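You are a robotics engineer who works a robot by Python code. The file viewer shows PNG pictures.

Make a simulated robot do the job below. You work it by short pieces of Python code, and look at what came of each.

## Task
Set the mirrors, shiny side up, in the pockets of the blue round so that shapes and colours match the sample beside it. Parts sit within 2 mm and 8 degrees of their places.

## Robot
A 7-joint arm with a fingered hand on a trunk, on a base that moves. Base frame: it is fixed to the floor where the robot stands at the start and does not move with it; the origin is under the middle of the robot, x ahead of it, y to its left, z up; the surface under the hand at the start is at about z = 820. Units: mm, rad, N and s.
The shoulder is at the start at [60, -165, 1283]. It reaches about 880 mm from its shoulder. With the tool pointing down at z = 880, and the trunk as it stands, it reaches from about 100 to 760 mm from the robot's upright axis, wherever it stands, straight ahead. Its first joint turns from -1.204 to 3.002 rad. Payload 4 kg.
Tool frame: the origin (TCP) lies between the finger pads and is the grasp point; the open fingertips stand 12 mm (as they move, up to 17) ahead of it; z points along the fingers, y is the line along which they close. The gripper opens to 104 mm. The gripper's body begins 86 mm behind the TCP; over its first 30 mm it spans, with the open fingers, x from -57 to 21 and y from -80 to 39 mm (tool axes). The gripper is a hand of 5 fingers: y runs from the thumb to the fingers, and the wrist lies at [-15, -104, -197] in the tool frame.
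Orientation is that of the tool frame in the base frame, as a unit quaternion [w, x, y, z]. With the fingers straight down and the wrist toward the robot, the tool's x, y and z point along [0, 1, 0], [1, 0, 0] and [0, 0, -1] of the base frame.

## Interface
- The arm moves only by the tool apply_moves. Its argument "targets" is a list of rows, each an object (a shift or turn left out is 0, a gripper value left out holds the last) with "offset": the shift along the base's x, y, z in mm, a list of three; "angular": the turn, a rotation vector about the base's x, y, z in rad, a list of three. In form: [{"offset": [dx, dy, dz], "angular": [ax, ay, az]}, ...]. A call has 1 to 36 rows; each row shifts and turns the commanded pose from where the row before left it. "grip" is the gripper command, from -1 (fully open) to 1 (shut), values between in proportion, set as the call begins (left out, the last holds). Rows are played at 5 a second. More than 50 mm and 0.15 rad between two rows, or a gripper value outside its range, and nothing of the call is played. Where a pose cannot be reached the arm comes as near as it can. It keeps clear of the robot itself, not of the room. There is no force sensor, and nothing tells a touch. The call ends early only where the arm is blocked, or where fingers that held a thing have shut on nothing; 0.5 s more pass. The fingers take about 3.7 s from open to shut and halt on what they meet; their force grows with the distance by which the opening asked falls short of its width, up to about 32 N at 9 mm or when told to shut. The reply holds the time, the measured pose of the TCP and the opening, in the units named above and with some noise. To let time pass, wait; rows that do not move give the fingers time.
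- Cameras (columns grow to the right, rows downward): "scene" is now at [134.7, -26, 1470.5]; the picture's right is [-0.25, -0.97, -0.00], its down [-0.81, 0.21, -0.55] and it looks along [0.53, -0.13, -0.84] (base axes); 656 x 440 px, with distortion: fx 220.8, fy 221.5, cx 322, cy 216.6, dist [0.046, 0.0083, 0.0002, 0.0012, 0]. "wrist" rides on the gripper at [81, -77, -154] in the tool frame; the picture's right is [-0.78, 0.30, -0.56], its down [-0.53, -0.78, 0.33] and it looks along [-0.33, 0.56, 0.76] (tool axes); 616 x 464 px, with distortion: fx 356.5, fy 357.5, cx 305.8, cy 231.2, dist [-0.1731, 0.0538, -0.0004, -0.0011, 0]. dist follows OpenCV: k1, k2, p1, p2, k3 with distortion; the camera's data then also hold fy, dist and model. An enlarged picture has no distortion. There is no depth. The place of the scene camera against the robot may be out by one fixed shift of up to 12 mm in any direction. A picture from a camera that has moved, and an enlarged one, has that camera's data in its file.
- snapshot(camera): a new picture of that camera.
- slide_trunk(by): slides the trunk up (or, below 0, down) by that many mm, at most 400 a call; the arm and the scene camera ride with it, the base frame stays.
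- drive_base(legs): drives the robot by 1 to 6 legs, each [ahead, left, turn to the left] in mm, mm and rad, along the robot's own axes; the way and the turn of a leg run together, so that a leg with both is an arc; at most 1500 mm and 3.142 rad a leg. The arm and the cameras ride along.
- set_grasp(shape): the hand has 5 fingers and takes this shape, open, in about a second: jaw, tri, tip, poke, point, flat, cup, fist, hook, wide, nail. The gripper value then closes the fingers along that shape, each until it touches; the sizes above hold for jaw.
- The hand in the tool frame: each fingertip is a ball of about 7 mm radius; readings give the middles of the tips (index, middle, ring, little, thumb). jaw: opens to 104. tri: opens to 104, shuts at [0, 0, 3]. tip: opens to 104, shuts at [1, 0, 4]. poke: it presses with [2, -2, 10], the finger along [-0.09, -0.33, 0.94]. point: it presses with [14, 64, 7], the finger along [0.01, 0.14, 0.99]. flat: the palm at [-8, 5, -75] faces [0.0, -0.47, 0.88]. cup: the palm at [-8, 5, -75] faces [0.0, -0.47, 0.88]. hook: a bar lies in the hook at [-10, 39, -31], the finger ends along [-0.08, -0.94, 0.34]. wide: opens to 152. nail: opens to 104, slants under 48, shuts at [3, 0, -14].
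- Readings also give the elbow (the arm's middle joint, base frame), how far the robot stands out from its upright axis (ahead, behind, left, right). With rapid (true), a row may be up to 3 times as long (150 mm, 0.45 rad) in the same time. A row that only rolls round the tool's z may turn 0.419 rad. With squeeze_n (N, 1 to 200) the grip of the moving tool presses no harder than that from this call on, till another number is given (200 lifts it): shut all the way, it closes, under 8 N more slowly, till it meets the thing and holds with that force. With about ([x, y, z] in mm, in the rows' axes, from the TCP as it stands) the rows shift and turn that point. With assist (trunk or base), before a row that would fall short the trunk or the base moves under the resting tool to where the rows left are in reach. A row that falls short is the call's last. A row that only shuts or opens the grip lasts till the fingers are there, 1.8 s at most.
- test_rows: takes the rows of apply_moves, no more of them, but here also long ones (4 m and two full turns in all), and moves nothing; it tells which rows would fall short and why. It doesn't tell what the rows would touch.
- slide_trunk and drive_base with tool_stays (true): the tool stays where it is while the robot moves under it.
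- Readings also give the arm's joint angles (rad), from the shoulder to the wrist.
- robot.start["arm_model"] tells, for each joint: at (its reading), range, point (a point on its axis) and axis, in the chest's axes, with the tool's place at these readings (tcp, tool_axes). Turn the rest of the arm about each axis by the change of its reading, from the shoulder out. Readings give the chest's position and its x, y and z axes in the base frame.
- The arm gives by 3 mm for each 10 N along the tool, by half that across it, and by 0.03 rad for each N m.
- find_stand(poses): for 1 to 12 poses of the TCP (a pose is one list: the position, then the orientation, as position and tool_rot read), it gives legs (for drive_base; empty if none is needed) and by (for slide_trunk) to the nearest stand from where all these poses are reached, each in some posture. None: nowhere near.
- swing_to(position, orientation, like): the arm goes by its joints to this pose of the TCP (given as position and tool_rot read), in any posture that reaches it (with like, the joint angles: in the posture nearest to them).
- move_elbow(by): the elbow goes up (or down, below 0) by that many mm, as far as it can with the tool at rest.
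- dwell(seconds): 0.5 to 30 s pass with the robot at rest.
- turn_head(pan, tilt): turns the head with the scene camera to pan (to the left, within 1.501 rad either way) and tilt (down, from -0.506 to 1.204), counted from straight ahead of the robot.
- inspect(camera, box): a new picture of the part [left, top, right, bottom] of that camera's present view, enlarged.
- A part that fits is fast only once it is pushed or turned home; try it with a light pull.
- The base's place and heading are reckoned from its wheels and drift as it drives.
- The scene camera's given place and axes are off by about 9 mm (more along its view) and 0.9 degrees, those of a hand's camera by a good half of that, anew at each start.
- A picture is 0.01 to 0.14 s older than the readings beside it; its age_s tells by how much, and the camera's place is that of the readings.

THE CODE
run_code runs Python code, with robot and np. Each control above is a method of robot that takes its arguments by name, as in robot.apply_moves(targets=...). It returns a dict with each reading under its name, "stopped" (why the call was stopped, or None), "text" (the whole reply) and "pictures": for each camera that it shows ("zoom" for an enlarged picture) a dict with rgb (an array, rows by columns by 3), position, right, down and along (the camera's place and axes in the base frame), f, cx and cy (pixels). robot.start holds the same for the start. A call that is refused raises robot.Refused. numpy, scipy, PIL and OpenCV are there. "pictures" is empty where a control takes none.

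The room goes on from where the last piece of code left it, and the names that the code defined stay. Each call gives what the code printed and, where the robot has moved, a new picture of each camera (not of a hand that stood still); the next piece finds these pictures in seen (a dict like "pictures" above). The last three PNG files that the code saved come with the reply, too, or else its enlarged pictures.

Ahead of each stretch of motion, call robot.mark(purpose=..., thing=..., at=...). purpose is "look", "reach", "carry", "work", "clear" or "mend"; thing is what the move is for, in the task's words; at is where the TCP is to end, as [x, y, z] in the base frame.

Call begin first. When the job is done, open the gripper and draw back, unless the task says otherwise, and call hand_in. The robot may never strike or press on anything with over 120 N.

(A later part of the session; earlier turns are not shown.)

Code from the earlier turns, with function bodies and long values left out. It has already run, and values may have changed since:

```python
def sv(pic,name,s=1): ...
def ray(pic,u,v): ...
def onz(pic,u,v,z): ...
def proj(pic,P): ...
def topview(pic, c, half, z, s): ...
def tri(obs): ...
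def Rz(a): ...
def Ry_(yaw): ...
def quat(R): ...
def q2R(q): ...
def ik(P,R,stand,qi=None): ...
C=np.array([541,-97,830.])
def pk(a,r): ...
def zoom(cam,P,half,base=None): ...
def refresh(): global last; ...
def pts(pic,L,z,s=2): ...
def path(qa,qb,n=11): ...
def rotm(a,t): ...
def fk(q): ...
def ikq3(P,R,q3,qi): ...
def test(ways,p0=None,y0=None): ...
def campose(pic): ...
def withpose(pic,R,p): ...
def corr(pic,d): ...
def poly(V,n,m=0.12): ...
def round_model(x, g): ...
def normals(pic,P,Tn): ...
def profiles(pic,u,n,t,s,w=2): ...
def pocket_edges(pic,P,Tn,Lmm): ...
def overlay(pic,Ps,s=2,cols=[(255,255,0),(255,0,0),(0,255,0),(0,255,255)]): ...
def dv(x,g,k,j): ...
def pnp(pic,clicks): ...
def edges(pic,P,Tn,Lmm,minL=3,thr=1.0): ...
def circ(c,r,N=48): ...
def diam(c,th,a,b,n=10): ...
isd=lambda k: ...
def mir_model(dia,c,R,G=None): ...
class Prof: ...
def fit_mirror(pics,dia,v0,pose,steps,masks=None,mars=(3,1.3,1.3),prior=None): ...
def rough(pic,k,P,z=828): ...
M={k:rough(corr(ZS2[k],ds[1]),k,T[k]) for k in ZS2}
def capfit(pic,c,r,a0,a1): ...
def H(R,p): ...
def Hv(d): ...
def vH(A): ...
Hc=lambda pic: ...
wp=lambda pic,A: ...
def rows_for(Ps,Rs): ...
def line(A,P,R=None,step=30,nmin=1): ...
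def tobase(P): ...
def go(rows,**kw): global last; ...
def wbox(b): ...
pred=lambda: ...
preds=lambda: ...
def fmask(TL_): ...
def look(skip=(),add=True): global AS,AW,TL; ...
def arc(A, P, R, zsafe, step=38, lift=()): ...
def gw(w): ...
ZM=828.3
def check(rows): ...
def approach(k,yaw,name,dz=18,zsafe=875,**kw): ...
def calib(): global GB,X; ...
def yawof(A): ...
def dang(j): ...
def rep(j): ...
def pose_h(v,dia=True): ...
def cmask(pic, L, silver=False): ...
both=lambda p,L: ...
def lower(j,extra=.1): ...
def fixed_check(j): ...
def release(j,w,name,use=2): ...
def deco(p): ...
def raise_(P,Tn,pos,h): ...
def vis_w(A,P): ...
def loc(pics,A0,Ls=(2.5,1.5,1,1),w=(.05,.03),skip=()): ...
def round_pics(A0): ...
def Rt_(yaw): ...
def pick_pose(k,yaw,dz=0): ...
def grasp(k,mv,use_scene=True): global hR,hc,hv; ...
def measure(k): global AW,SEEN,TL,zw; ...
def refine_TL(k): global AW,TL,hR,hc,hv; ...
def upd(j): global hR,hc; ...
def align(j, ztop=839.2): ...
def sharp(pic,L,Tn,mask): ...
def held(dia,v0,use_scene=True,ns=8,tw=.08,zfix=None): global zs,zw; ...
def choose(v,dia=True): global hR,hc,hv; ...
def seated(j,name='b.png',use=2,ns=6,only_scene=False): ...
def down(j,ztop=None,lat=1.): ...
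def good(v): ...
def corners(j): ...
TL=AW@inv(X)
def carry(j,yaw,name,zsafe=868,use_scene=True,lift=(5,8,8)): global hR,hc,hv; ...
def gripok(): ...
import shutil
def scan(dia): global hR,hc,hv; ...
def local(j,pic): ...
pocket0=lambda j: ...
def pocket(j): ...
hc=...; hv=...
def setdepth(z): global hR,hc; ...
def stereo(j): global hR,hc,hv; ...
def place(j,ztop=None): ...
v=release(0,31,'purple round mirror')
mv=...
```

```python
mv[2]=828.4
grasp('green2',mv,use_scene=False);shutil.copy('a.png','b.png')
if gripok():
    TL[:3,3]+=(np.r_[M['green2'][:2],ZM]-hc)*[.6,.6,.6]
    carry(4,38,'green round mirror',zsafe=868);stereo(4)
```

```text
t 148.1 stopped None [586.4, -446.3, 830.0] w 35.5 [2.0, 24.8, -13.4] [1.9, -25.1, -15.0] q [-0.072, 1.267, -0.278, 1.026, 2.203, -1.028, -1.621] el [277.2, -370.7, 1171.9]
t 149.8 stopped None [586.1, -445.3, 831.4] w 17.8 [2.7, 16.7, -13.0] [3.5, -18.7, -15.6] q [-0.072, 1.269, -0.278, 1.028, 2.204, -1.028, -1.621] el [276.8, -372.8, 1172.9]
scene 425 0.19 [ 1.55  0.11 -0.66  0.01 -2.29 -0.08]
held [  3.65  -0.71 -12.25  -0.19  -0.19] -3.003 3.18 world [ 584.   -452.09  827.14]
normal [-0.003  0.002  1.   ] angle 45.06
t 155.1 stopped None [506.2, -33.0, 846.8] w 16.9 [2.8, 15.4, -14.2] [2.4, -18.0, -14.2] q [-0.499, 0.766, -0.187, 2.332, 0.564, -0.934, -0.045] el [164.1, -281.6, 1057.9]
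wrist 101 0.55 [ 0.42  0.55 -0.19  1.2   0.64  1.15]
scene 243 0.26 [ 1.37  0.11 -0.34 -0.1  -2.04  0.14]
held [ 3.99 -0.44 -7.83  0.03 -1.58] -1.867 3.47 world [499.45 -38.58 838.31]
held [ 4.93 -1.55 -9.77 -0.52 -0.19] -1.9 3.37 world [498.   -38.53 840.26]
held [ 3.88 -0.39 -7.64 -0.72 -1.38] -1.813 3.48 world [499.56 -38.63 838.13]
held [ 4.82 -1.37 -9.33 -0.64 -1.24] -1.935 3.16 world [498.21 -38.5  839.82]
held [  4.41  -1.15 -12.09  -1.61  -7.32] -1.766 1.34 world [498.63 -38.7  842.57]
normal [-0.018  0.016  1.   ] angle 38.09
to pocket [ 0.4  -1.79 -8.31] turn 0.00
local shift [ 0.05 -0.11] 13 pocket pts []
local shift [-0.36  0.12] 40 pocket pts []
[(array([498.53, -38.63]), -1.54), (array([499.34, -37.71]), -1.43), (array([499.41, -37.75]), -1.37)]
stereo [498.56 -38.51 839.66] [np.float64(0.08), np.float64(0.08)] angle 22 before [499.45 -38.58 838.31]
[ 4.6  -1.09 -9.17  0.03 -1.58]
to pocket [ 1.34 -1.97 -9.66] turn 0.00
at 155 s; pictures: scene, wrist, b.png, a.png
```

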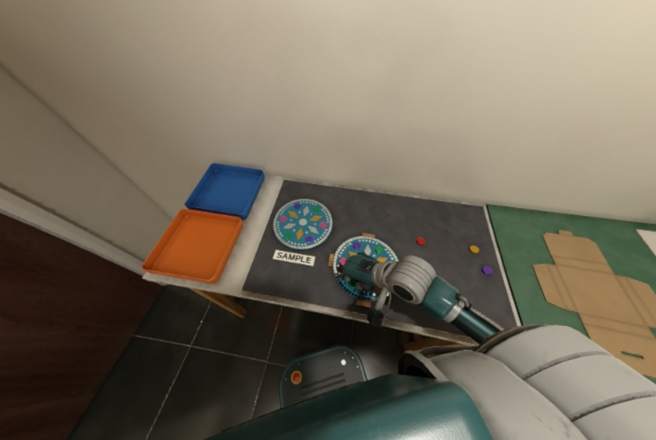

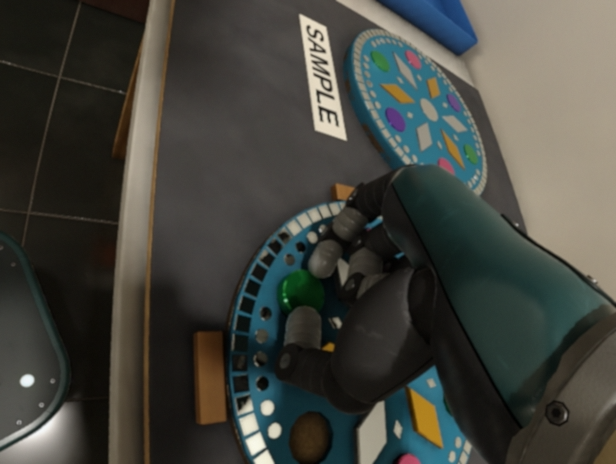

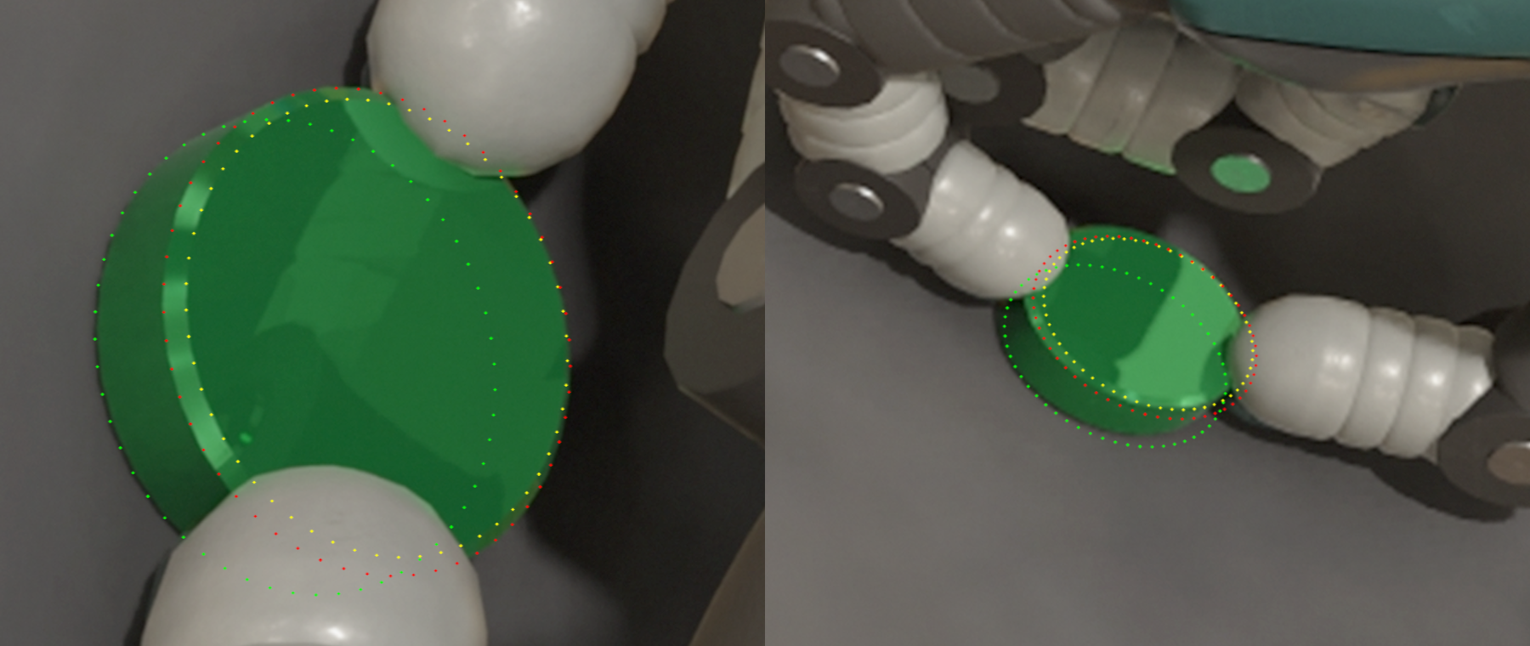

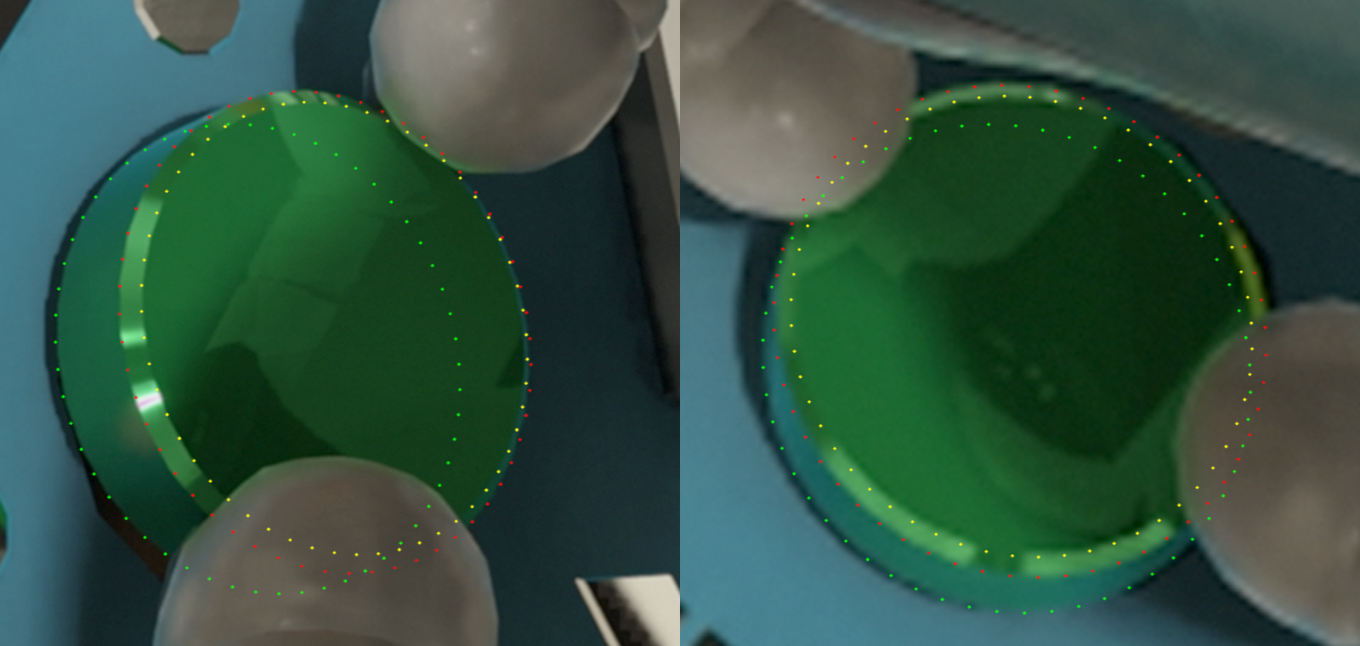

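```python
d=GB[:3,:3].T@np.array([1.3,-1.85,0]);r=go([{'offset':list(map(float,d*.5))}]*2)
look(skip=[4],add=False);TILT=np.array([0,-1.]);hv,hc,hR=held(False,hv);stereo(4);m=upd(4)
```

```text
t 155.7 stopped None [508.1, -35.8, 846.1] w 16.9 [2.8, 15.4, -14.2] [2.4, -18.0, -14.2] q [-0.497, 0.773, -0.185, 2.327, 0.572, -0.93, -0.047] el [165.1, -281.7, 1056.7]
wrist 107 0.6 [-0.83  0.74 -0.32 -0.26  0.12  1.2 ]
scene 257 0.29 [ 1.09  0.19 -0.28 -0.14 -1.68 -0.25]
held [ 3.92 -0.32 -7.66 -0.33 -1.73] -1.801 3.51 world [501.02 -40.84 837.86]
held [ 4.86 -1.44 -9.61 -0.4  -0.42] -1.674 3.32 world [499.56 -40.81 839.82]
normal [-0.023  0.014  1.   ] angle 38.10
local shift [ 0.14 -0.12] 16 pocket pts [-0.26 -0.26 -0.26 -0.26 -0.2  -0.08 -0.17 -0.17]
local shift [-0.26  0.01] 53 pocket pts [ 0.02  0.02  0.02  0.11  0.11 -0.11 -0.11 -0.07 -0.2 ]
[(array([500.02, -40.96]), -1.39), (array([500.02, -40.96]), -1.37), (array([500.05, -40.96]), -1.33)]
stereo [500.03 -40.76 839.26] [np.float64(0.03), np.float64(0.03)] angle 22 before [501.02 -40.84 837.86]
[ 4.6  -1.05 -9.06 -0.33 -1.73]
to pocket [-0.04  0.28 -9.26] turn 0.00
wrist 108 0.6 [-0.85  0.74 -0.29 -0.35 -0.02  1.21]
scene 256 0.28 [ 1.22  0.1  -0.32 -0.23 -1.86 -0.16]
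off [ 0.21 -0.38] turn 0.00 worst 0.43 top z 839.24
at 156 s; pictures: scene, wrist, a.png
```

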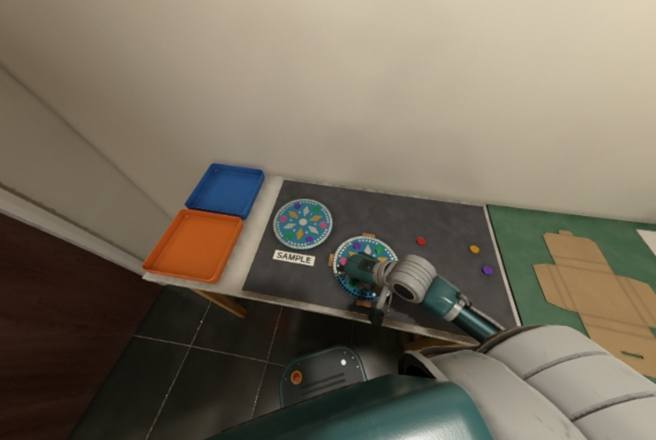

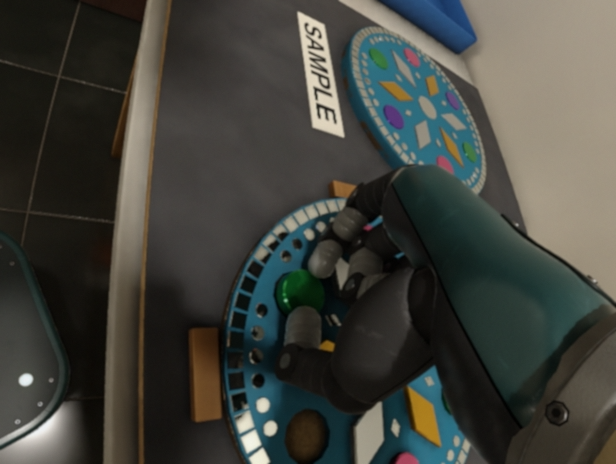

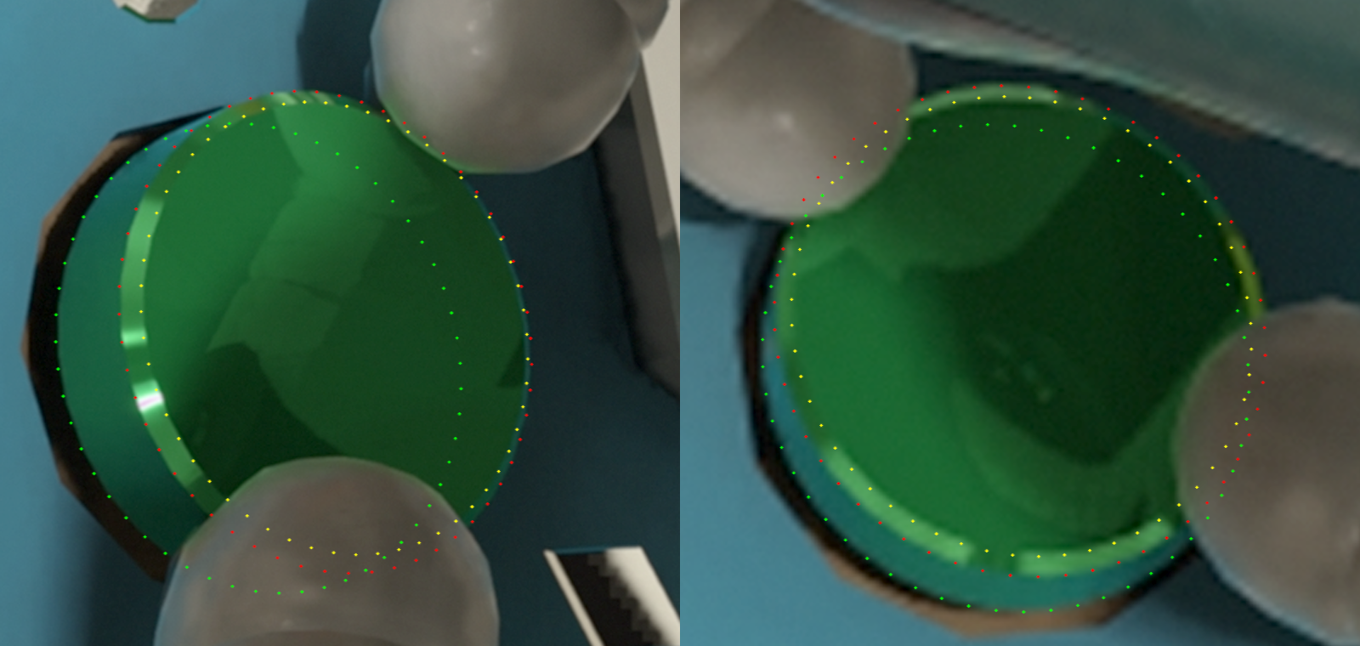

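```python
down(4,835.2);m=upd(4);fixed_check(4)
```

```text
move [-0.2   0.38 -4.04]
t 156.6 stopped None [509.5, -35.7, 840.3] w 16.9 [2.8, 15.4, -14.2] [2.4, -18.0, -14.2] q [-0.496, 0.768, -0.19, 2.314, 0.569, -0.922, -0.052] el [166.7, -282.0, 1056.8]
wrist 102 0.57 [ 0.19  1.27 -0.13  0.74  0.48  0.27]
scene 253 0.28 [ 1.36  0.19 -0.28 -0.02 -1.88 -0.04]
off [ 0.39 -0.39] turn 0.00 worst 0.56 top z 835.37
underside off by [ 0.37 -0.38 -0.62] top z 835.37 angle 38.09
at 157 s; pictures: scene, wrist, a.png
```

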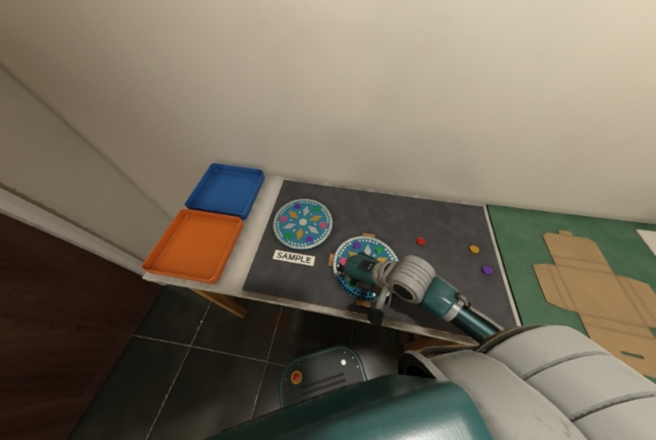

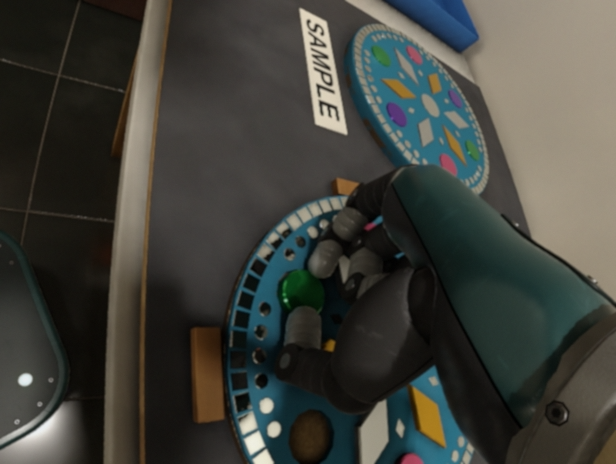

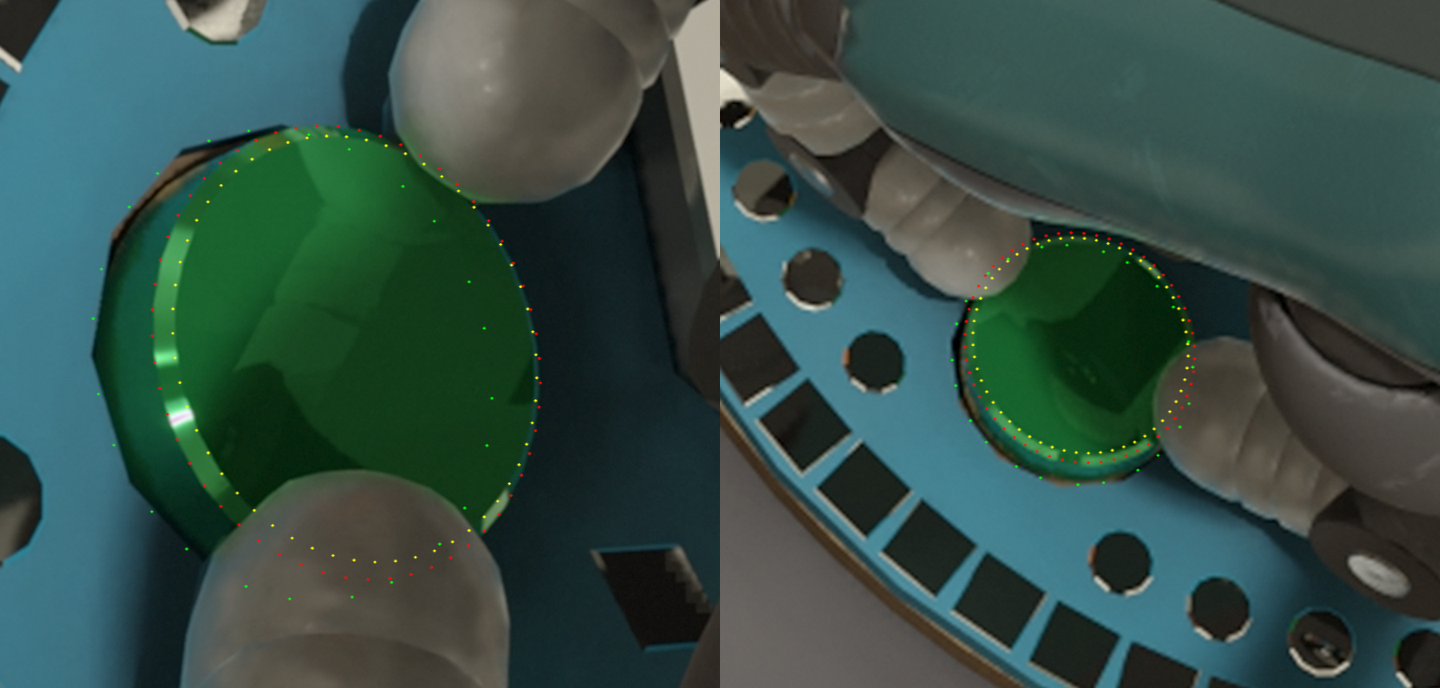

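```python
v=release(4,31,'green round mirror')
if good(v):
    TILT=np.zeros(2);r=approach('purp2',24,'purple round mirror',zsafe=872,grip=gw(36));mv=measure('purp2')
```

```text
t 158.0 stopped None [509.6, -35.7, 840.4] w 30.7 [1.9, 22.4, -12.9] [1.6, -24.5, -13.4] q [-0.496, 0.77, -0.19, 2.316, 0.569, -0.922, -0.052] el [166.0, -284.0, 1056.8]
wrist 110 0.59 [ 0.21  1.31 -0.08  2.18  0.71  0.44]
scene 242 0.3 [ 1.72  0.04 -0.37 -0.15 -2.43  0.25]
seated 4 [ -0.08  -0.33 834.63  -0.73   0.47   0.01   6.04] -1.955
t 162.1 stopped None [450.6, -431.4, 847.9] w 34.4 [2.6, 24.8, -13.4] [1.7, -26.9, -13.9] q [-0.763, 0.731, 0.827, 1.552, 1.59, -1.131, -1.178] el [108.0, -286.4, 1098.2]
scene 399 0.2 [ 1.25 -0.63  0.17 -1.12 -1.73 -0.34]
purp2 was [ 450.05 -437.27  828.2    -0.  ] now [ 450.   -436.15  829.6     4.59] -2.93 pinch [ 449.82 -436.32  847.01] yaw 24.09
at 162 s; pictures: scene, wrist, b.png, c.png
```

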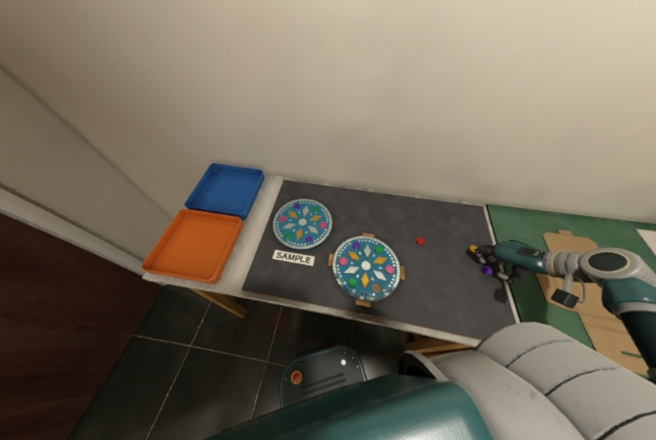

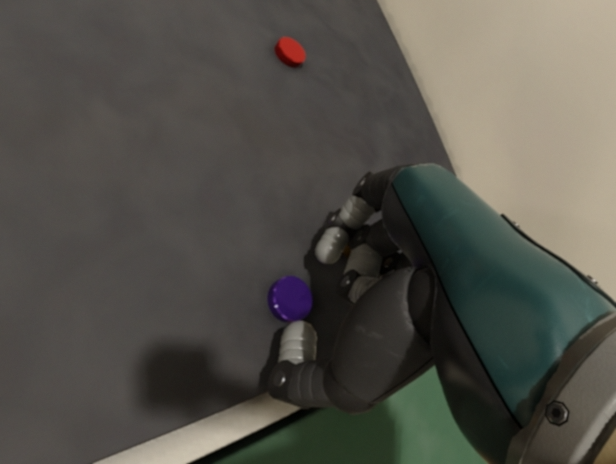

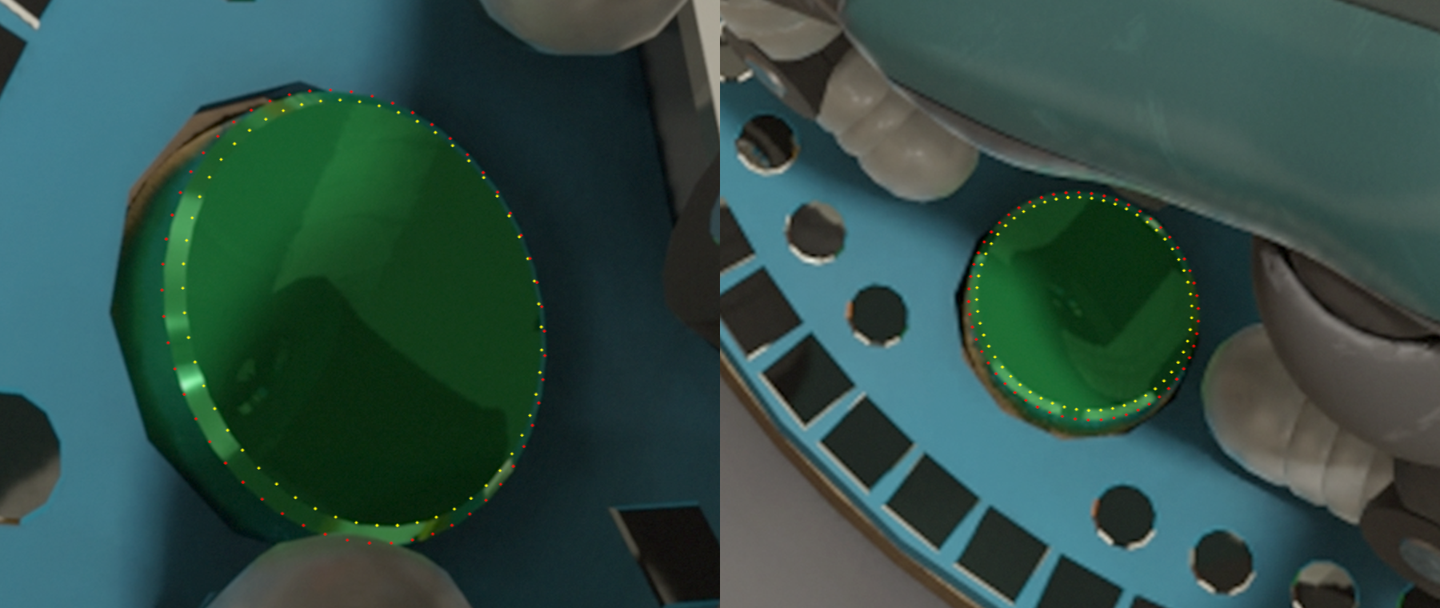

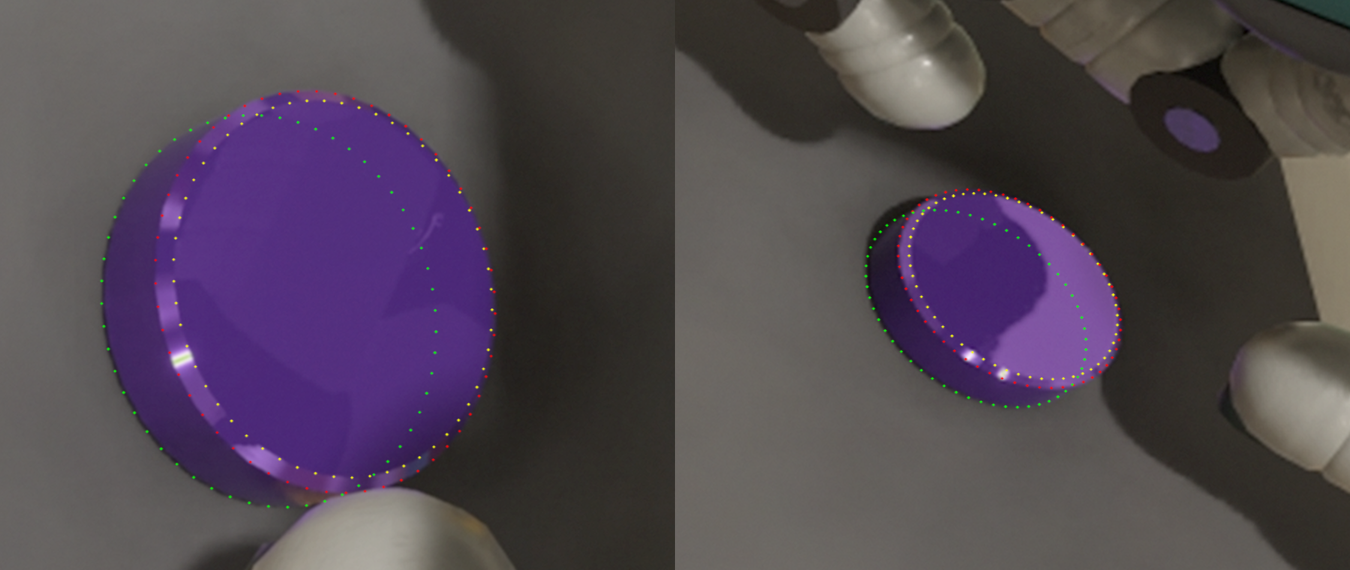

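```python
mv[2]=828.9
grasp('purp2',mv,use_scene=False);shutil.copy('a.png','b.png')
if gripok():
    TL[:3,3]+=(np.r_[M['purp2'][:2],ZM]-hc)*[.6,.6,.6]
    carry(6,9,'purple round mirror',zsafe=868,use_scene=False)
```

```text
t 163.2 stopped None [450.9, -430.9, 830.4] w 34.4 [2.6, 24.8, -13.4] [1.7, -26.9, -13.9] q [-0.731, 0.723, 0.791, 1.51, 1.585, -1.115, -1.213] el [110.4, -284.0, 1091.7]
t 164.7 stopped None [450.8, -430.9, 830.9] w 17.6 [2.9, 16.2, -12.7] [2.8, -17.7, -14.8] q [-0.731, 0.723, 0.791, 1.511, 1.585, -1.115, -1.213] el [110.4, -284.0, 1091.7]
scene 400 0.2 [ 1.2  -0.4   0.14 -0.92 -1.66 -0.45]
held [  3.21  -0.51 -12.37  -0.09   0.16] -2.972 3.2 world [ 448.16 -436.69  827.67]
normal [-0.005  0.001  1.   ] angle 24.04
t 168.5 stopped None [476.4, -99.0, 846.9] w 16.9 [2.9, 16.2, -12.7] [2.6, -18.1, -14.3] q [-0.75, 0.241, 0.202, 2.412, 0.379, -1.037, -0.113] el [56.0, -133.2, 1027.0]
wrist 150 0.43 [-0.11  0.44 -0.3  -1.31 -1.9  -1.84]
scene 296 0.23 [ 1.22  0.27 -0.29 -0.13 -1.92 -0.48]
held [  2.8   -0.9  -10.45  -4.18   1.92] -2.673 3.27 world [ 471.06 -104.6   841.76]
normal [-0.066 -0.04   0.997] angle 9.25
to pocket [  0.32   0.29 -11.76] turn 0.00
at 169 s; pictures: scene, wrist, b.png, a.png
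```

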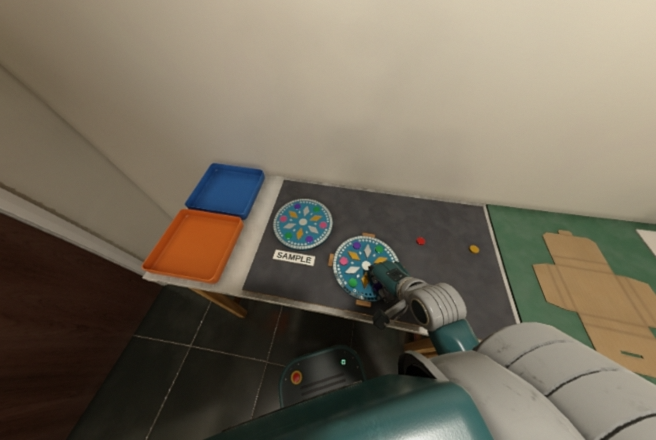

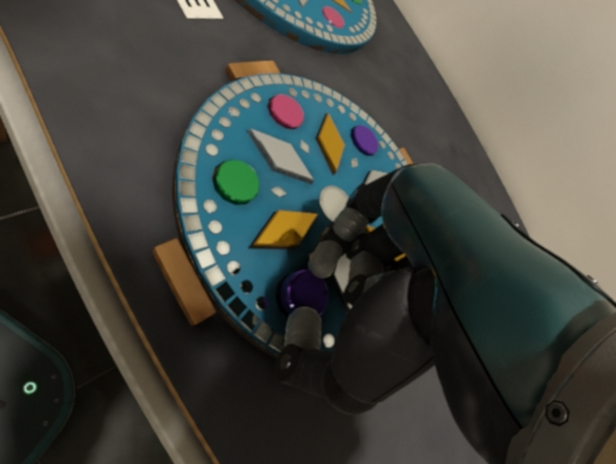

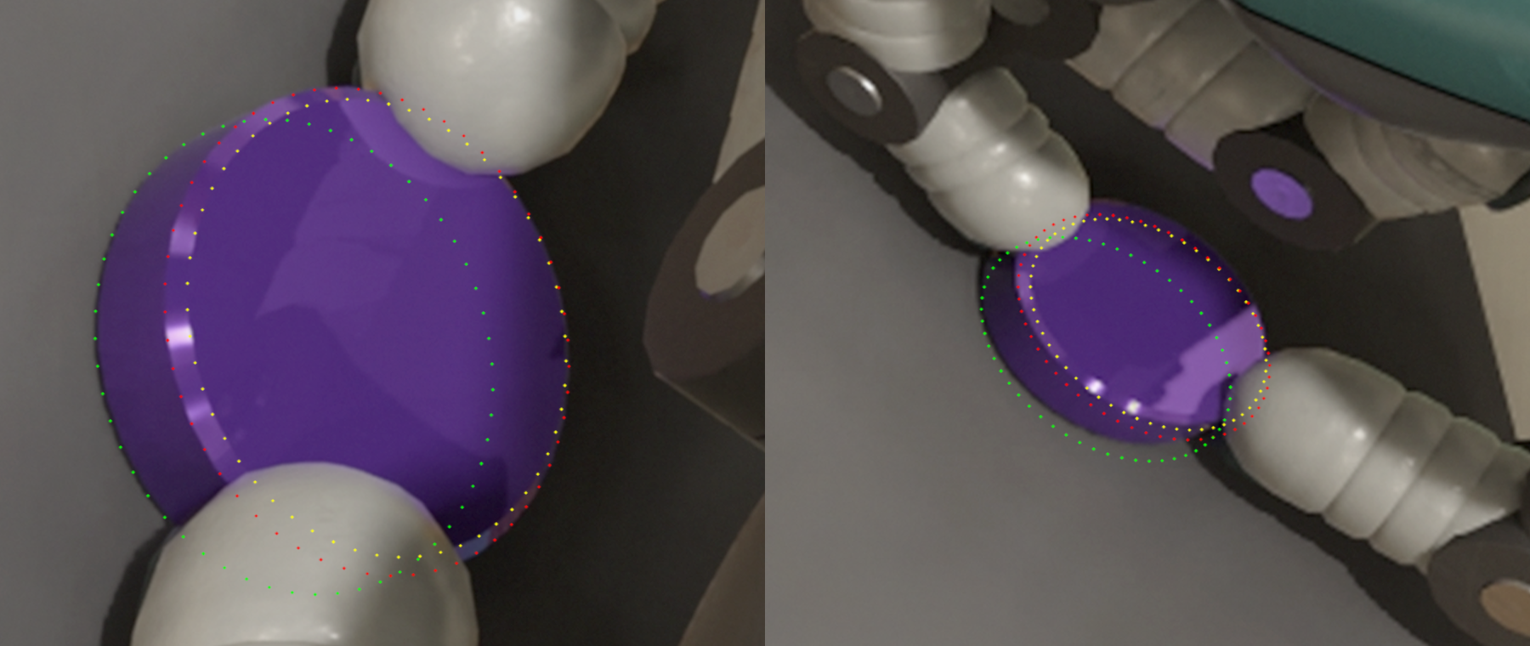

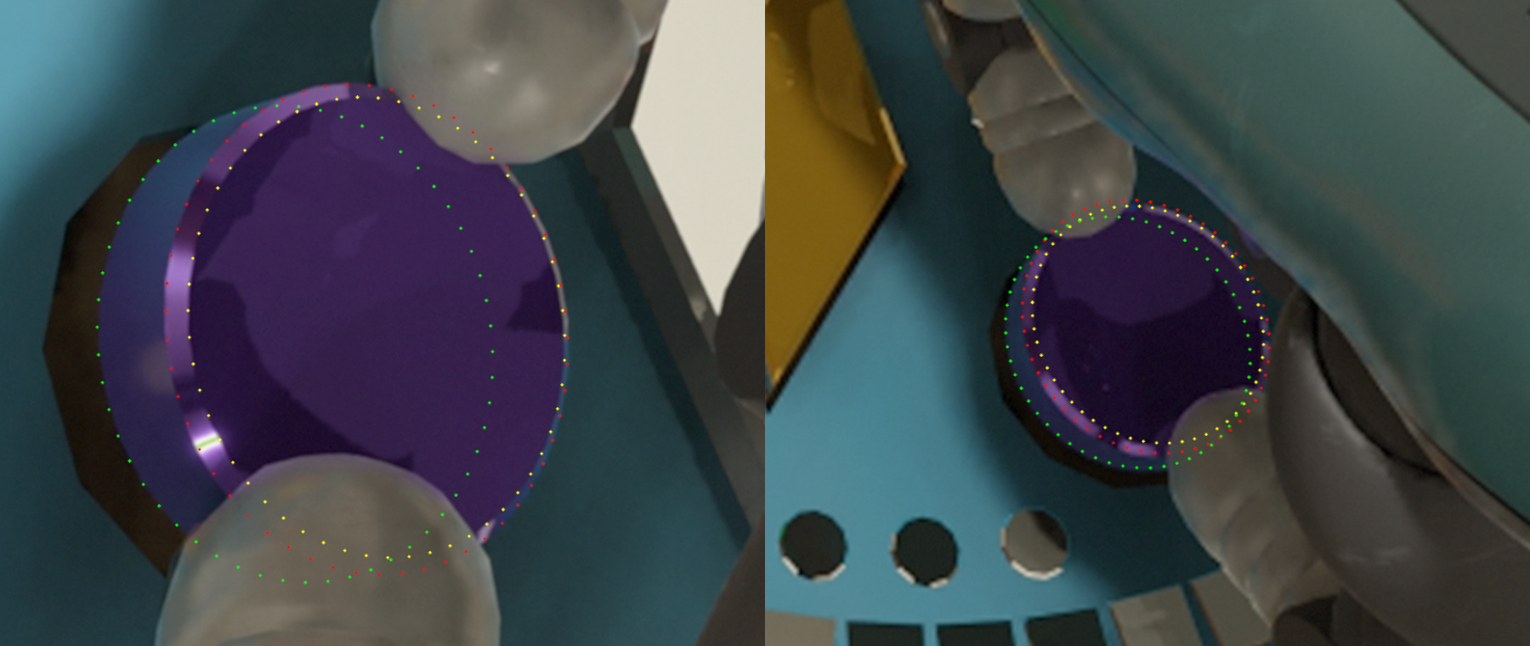

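```python
z0=hc[2];stereo(6);shutil.copy('a.png','b.png')
if abs(hc[2]-z0)<1.5: m=place(6,835.4)
```

```text
local shift [ 0.09 -0.22] 10 pocket pts [-0.12 -0.21 -0.21 -0.23 -0.23 -0.19 -0.19 -0.12 -0.12]
local shift [-0.24  0.05] 23 pocket pts [-0.08 -0.12]
[(array([ 470.68, -104.45]), -2.76), (array([ 470.68, -104.45]), -2.76), (array([ 470.68, -104.45]), -2.76)]
stereo [ 471.03 -104.66  841.78] [np.float64(0.06), np.float64(0.06)] angle 18 before [ 471.06 -104.6   841.76]
[  2.75  -0.94 -10.48  -4.18   1.92]
to pocket [  0.45   0.12 -11.78] turn 0.00
align: level -1.7 deg, move [-0.05  0.04 -2.58]
t 169.2 stopped None [476.2, -98.9, 844.9] w 16.9 [2.9, 16.2, -12.7] [2.6, -18.1, -14.3] q [-0.75, 0.227, 0.188, 2.412, 0.337, -1.033, -0.119] el [55.0, -127.8, 1027.6]
wrist 152 0.46 [ 0.1   1.2   0.49 -1.7   0.02 -0.53]
scene 295 0.22 [ 1.45  0.31 -0.47  0.07 -2.31 -0.19]
off [-0.35 -0.01] turn 0.00 worst 0.35 top z 839.41
move [ 0.36  0.01 -4.01]
t 170.1 stopped None [477.2, -98.4, 840.8] w 16.9 [2.9, 16.2, -12.7] [2.6, -18.1, -14.3] q [-0.749, 0.227, 0.187, 2.4, 0.335, -1.025, -0.12] el [53.5, -131.9, 1026.2]
wrist 153 0.44 [-0.57 -0.14 -0.15  0.95 -1.9  -0.93]
scene 299 0.22 [ 1.22  0.26 -0.35  0.03 -1.88 -0.45]
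off [ 0.51 -0.31] turn 0.00 worst 0.60 top z 835.93
underside off by [ 0.44 -0.32 -0.05] top z 835.93 angle 9.37
at 170 s; pictures: scene, wrist, b.png, a.png
```

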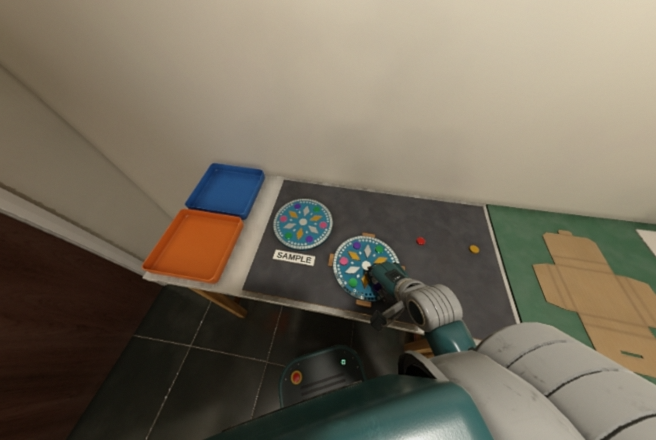

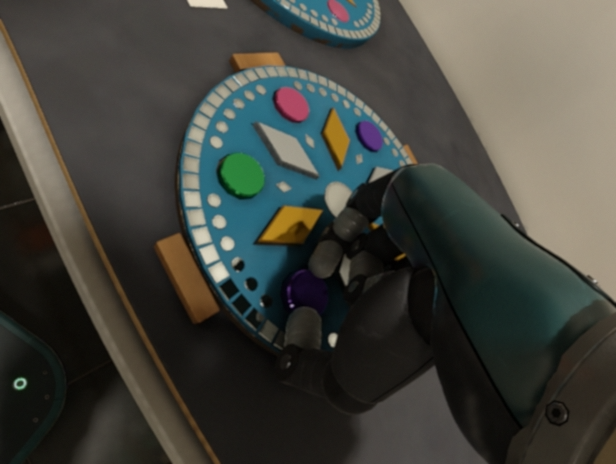

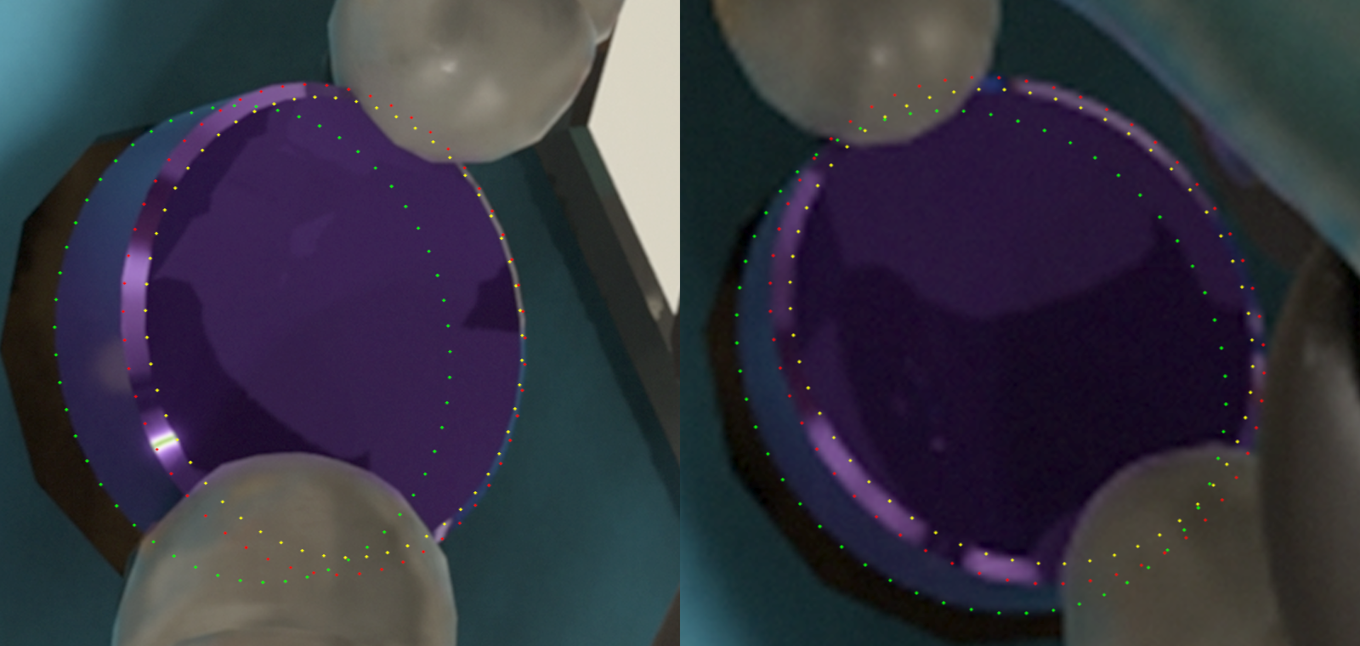

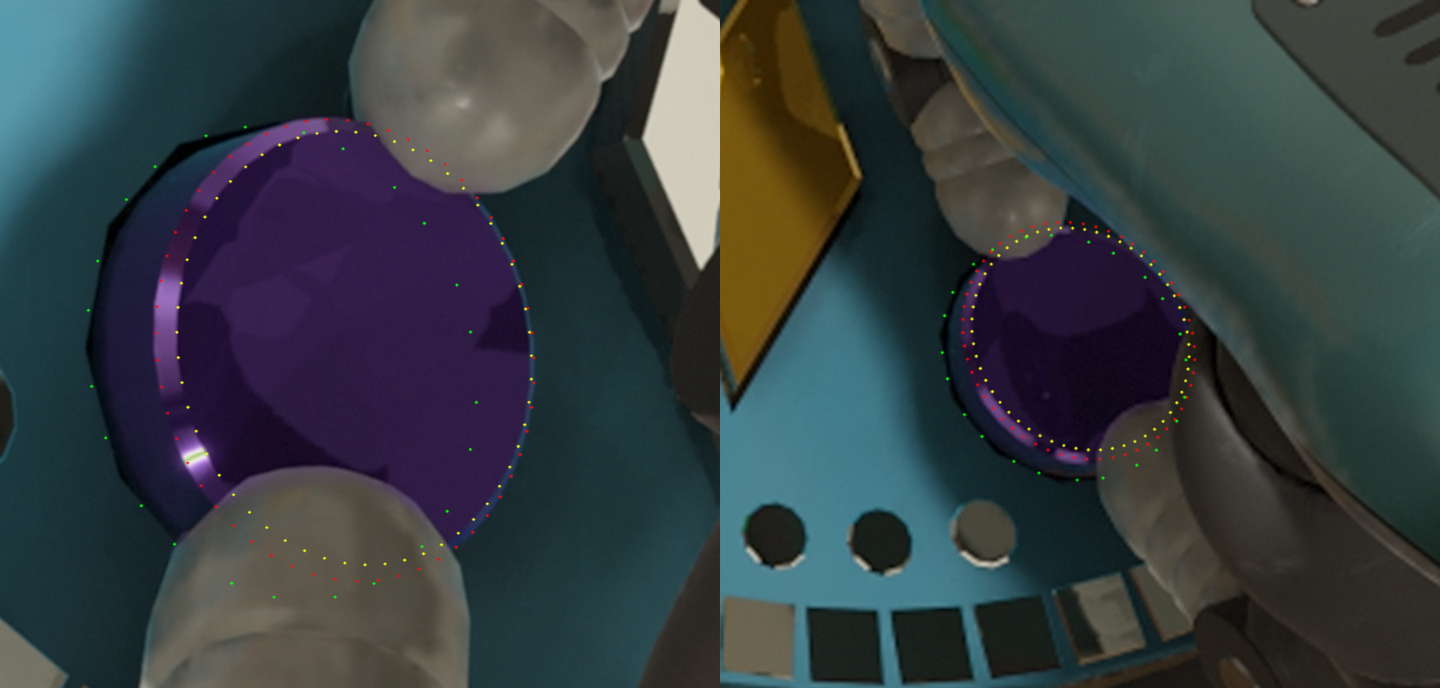

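```python
v=release(6,31,'purple round mirror')
if good(v):
    P=np.array([470,-265,935.]);R=Ry_(np.radians(32));robot.mark(purpose='clear',thing='blue round',at=tobase(P))
    A=TL.copy();A[2,3]+=30;rows=arc(A,P,R,900);up=[{'offset':[0,0,z]} for z in (6,12,12)];check(up+rows)
    go(up);go(rows,grip=-1,squeeze_n=200);look(add=False)
    sv(zoom('scene',C,105),'a.png',2)
```

```text
t 171.6 stopped None [477.2, -98.3, 840.9] w 31.0 [2.0, 23.4, -13.2] [1.9, -24.0, -15.2] q [-0.749, 0.227, 0.187, 2.402, 0.335, -1.025, -0.12] el [53.5, -131.9, 1026.2]
wrist 153 0.44 [-0.53 -0.09 -0.04  0.93 -2.04 -0.89]
scene 297 0.23 [ 1.48  0.36 -0.38  0.2  -2.22 -0.29]
seated 6 [ -0.72   0.44 834.58   0.08   0.27  -0.     5.23] -2.365
Traceback (most recent call last):
  File "code94", line 5, in <module>
    A=TL.copy();A[2,3]+=30;rows=arc(A,P,R,900);up=[{'offset':[0,0,z]} for z in (6,12,12)];check(up+rows)
                                                                                          ~~~~~^^^^^^^^^
  File "code31", line 26, in check
    if not t.startswith('every row'): raise Exception(t)
                                      ^^^^^^^^^^^^^^^^^^
Exception: would fall short: row 4 (row 4: joint 4 at its end (1 is at the shoulder); short by 6.0 mm and 0.0 rad; another posture of the arm reaches the last pose; with assist the robot looks for a place from which the rows are in reach)
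at 172 s; pictures: scene, wrist, b.png
```

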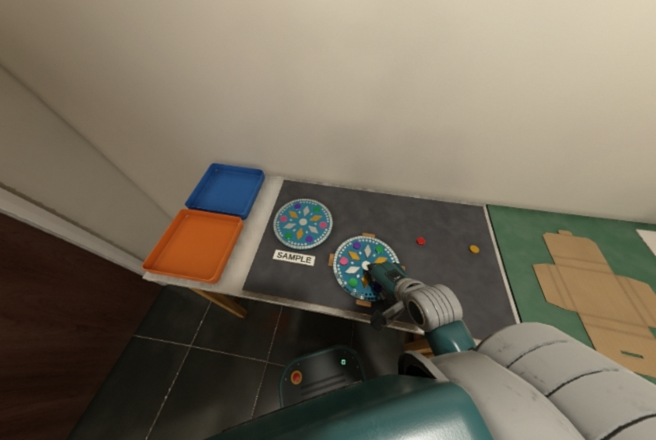

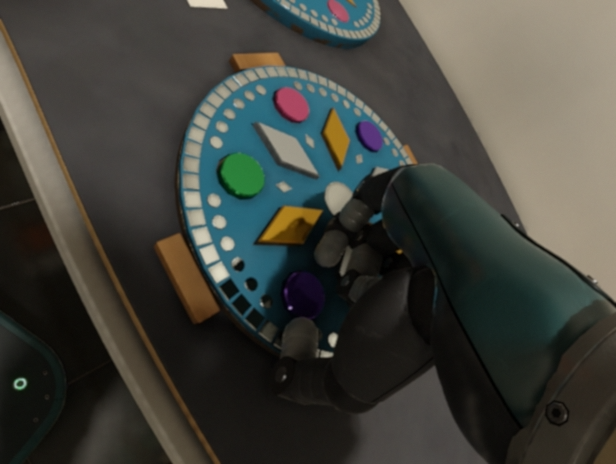

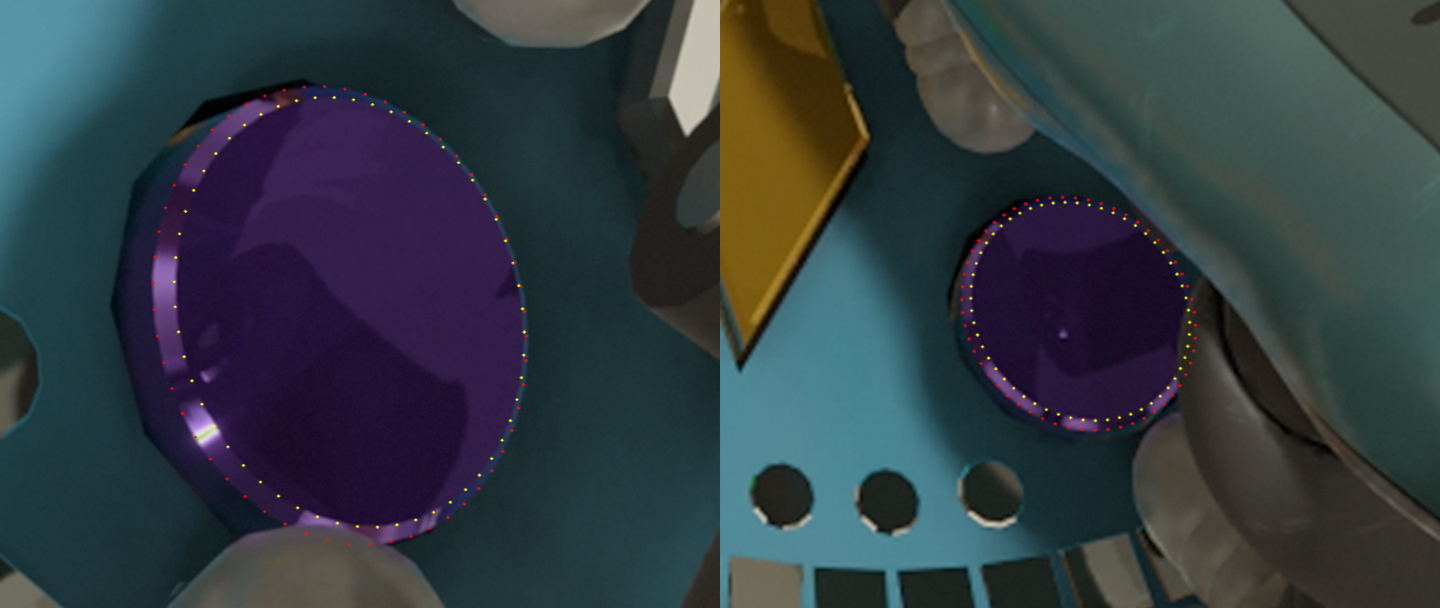

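```python
P=np.array([470,-265,935.]);R=Ry_(np.radians(32));robot.mark(purpose='clear',thing='blue round',at=tobase(P))
A=TL.copy();A[2,3]+=20;rows=line(A,P,R,step=34);up=[{'offset':[0,0,z]} for z in (8,12)];check(up+rows)
go(up);go(rows,grip=-1);look(add=False)
sv(zoom('scene',C,105),'a.png',2)
```

```text
t 173.1 stopped None [477.0, -97.2, 860.2] w 31.4 [2.0, 23.4, -13.2] [1.9, -24.0, -15.2] q [-0.74, 0.237, 0.199, 2.456, 0.344, -1.086, -0.099] el [59.7, -132.9, 1025.8]
t 175.2 stopped None [471.0, -257.0, 949.6] w 100.7 [-0.2, 57.9, 2.8] [-0.3, -59.6, 2.4] q [-0.84, 0.637, 0.874, 2.229, 1.403, -1.25, -0.688] el [76.0, -265.4, 1096.1]
wrist 355 0.34 [-0.38  0.79  0.04 -0.87  0.99  0.1 ]
scene 375 0.19 [ 1.08 -0.63  0.15 -1.18 -1.51 -0.36]
at 175 s; pictures: scene, wrist, a.png
```

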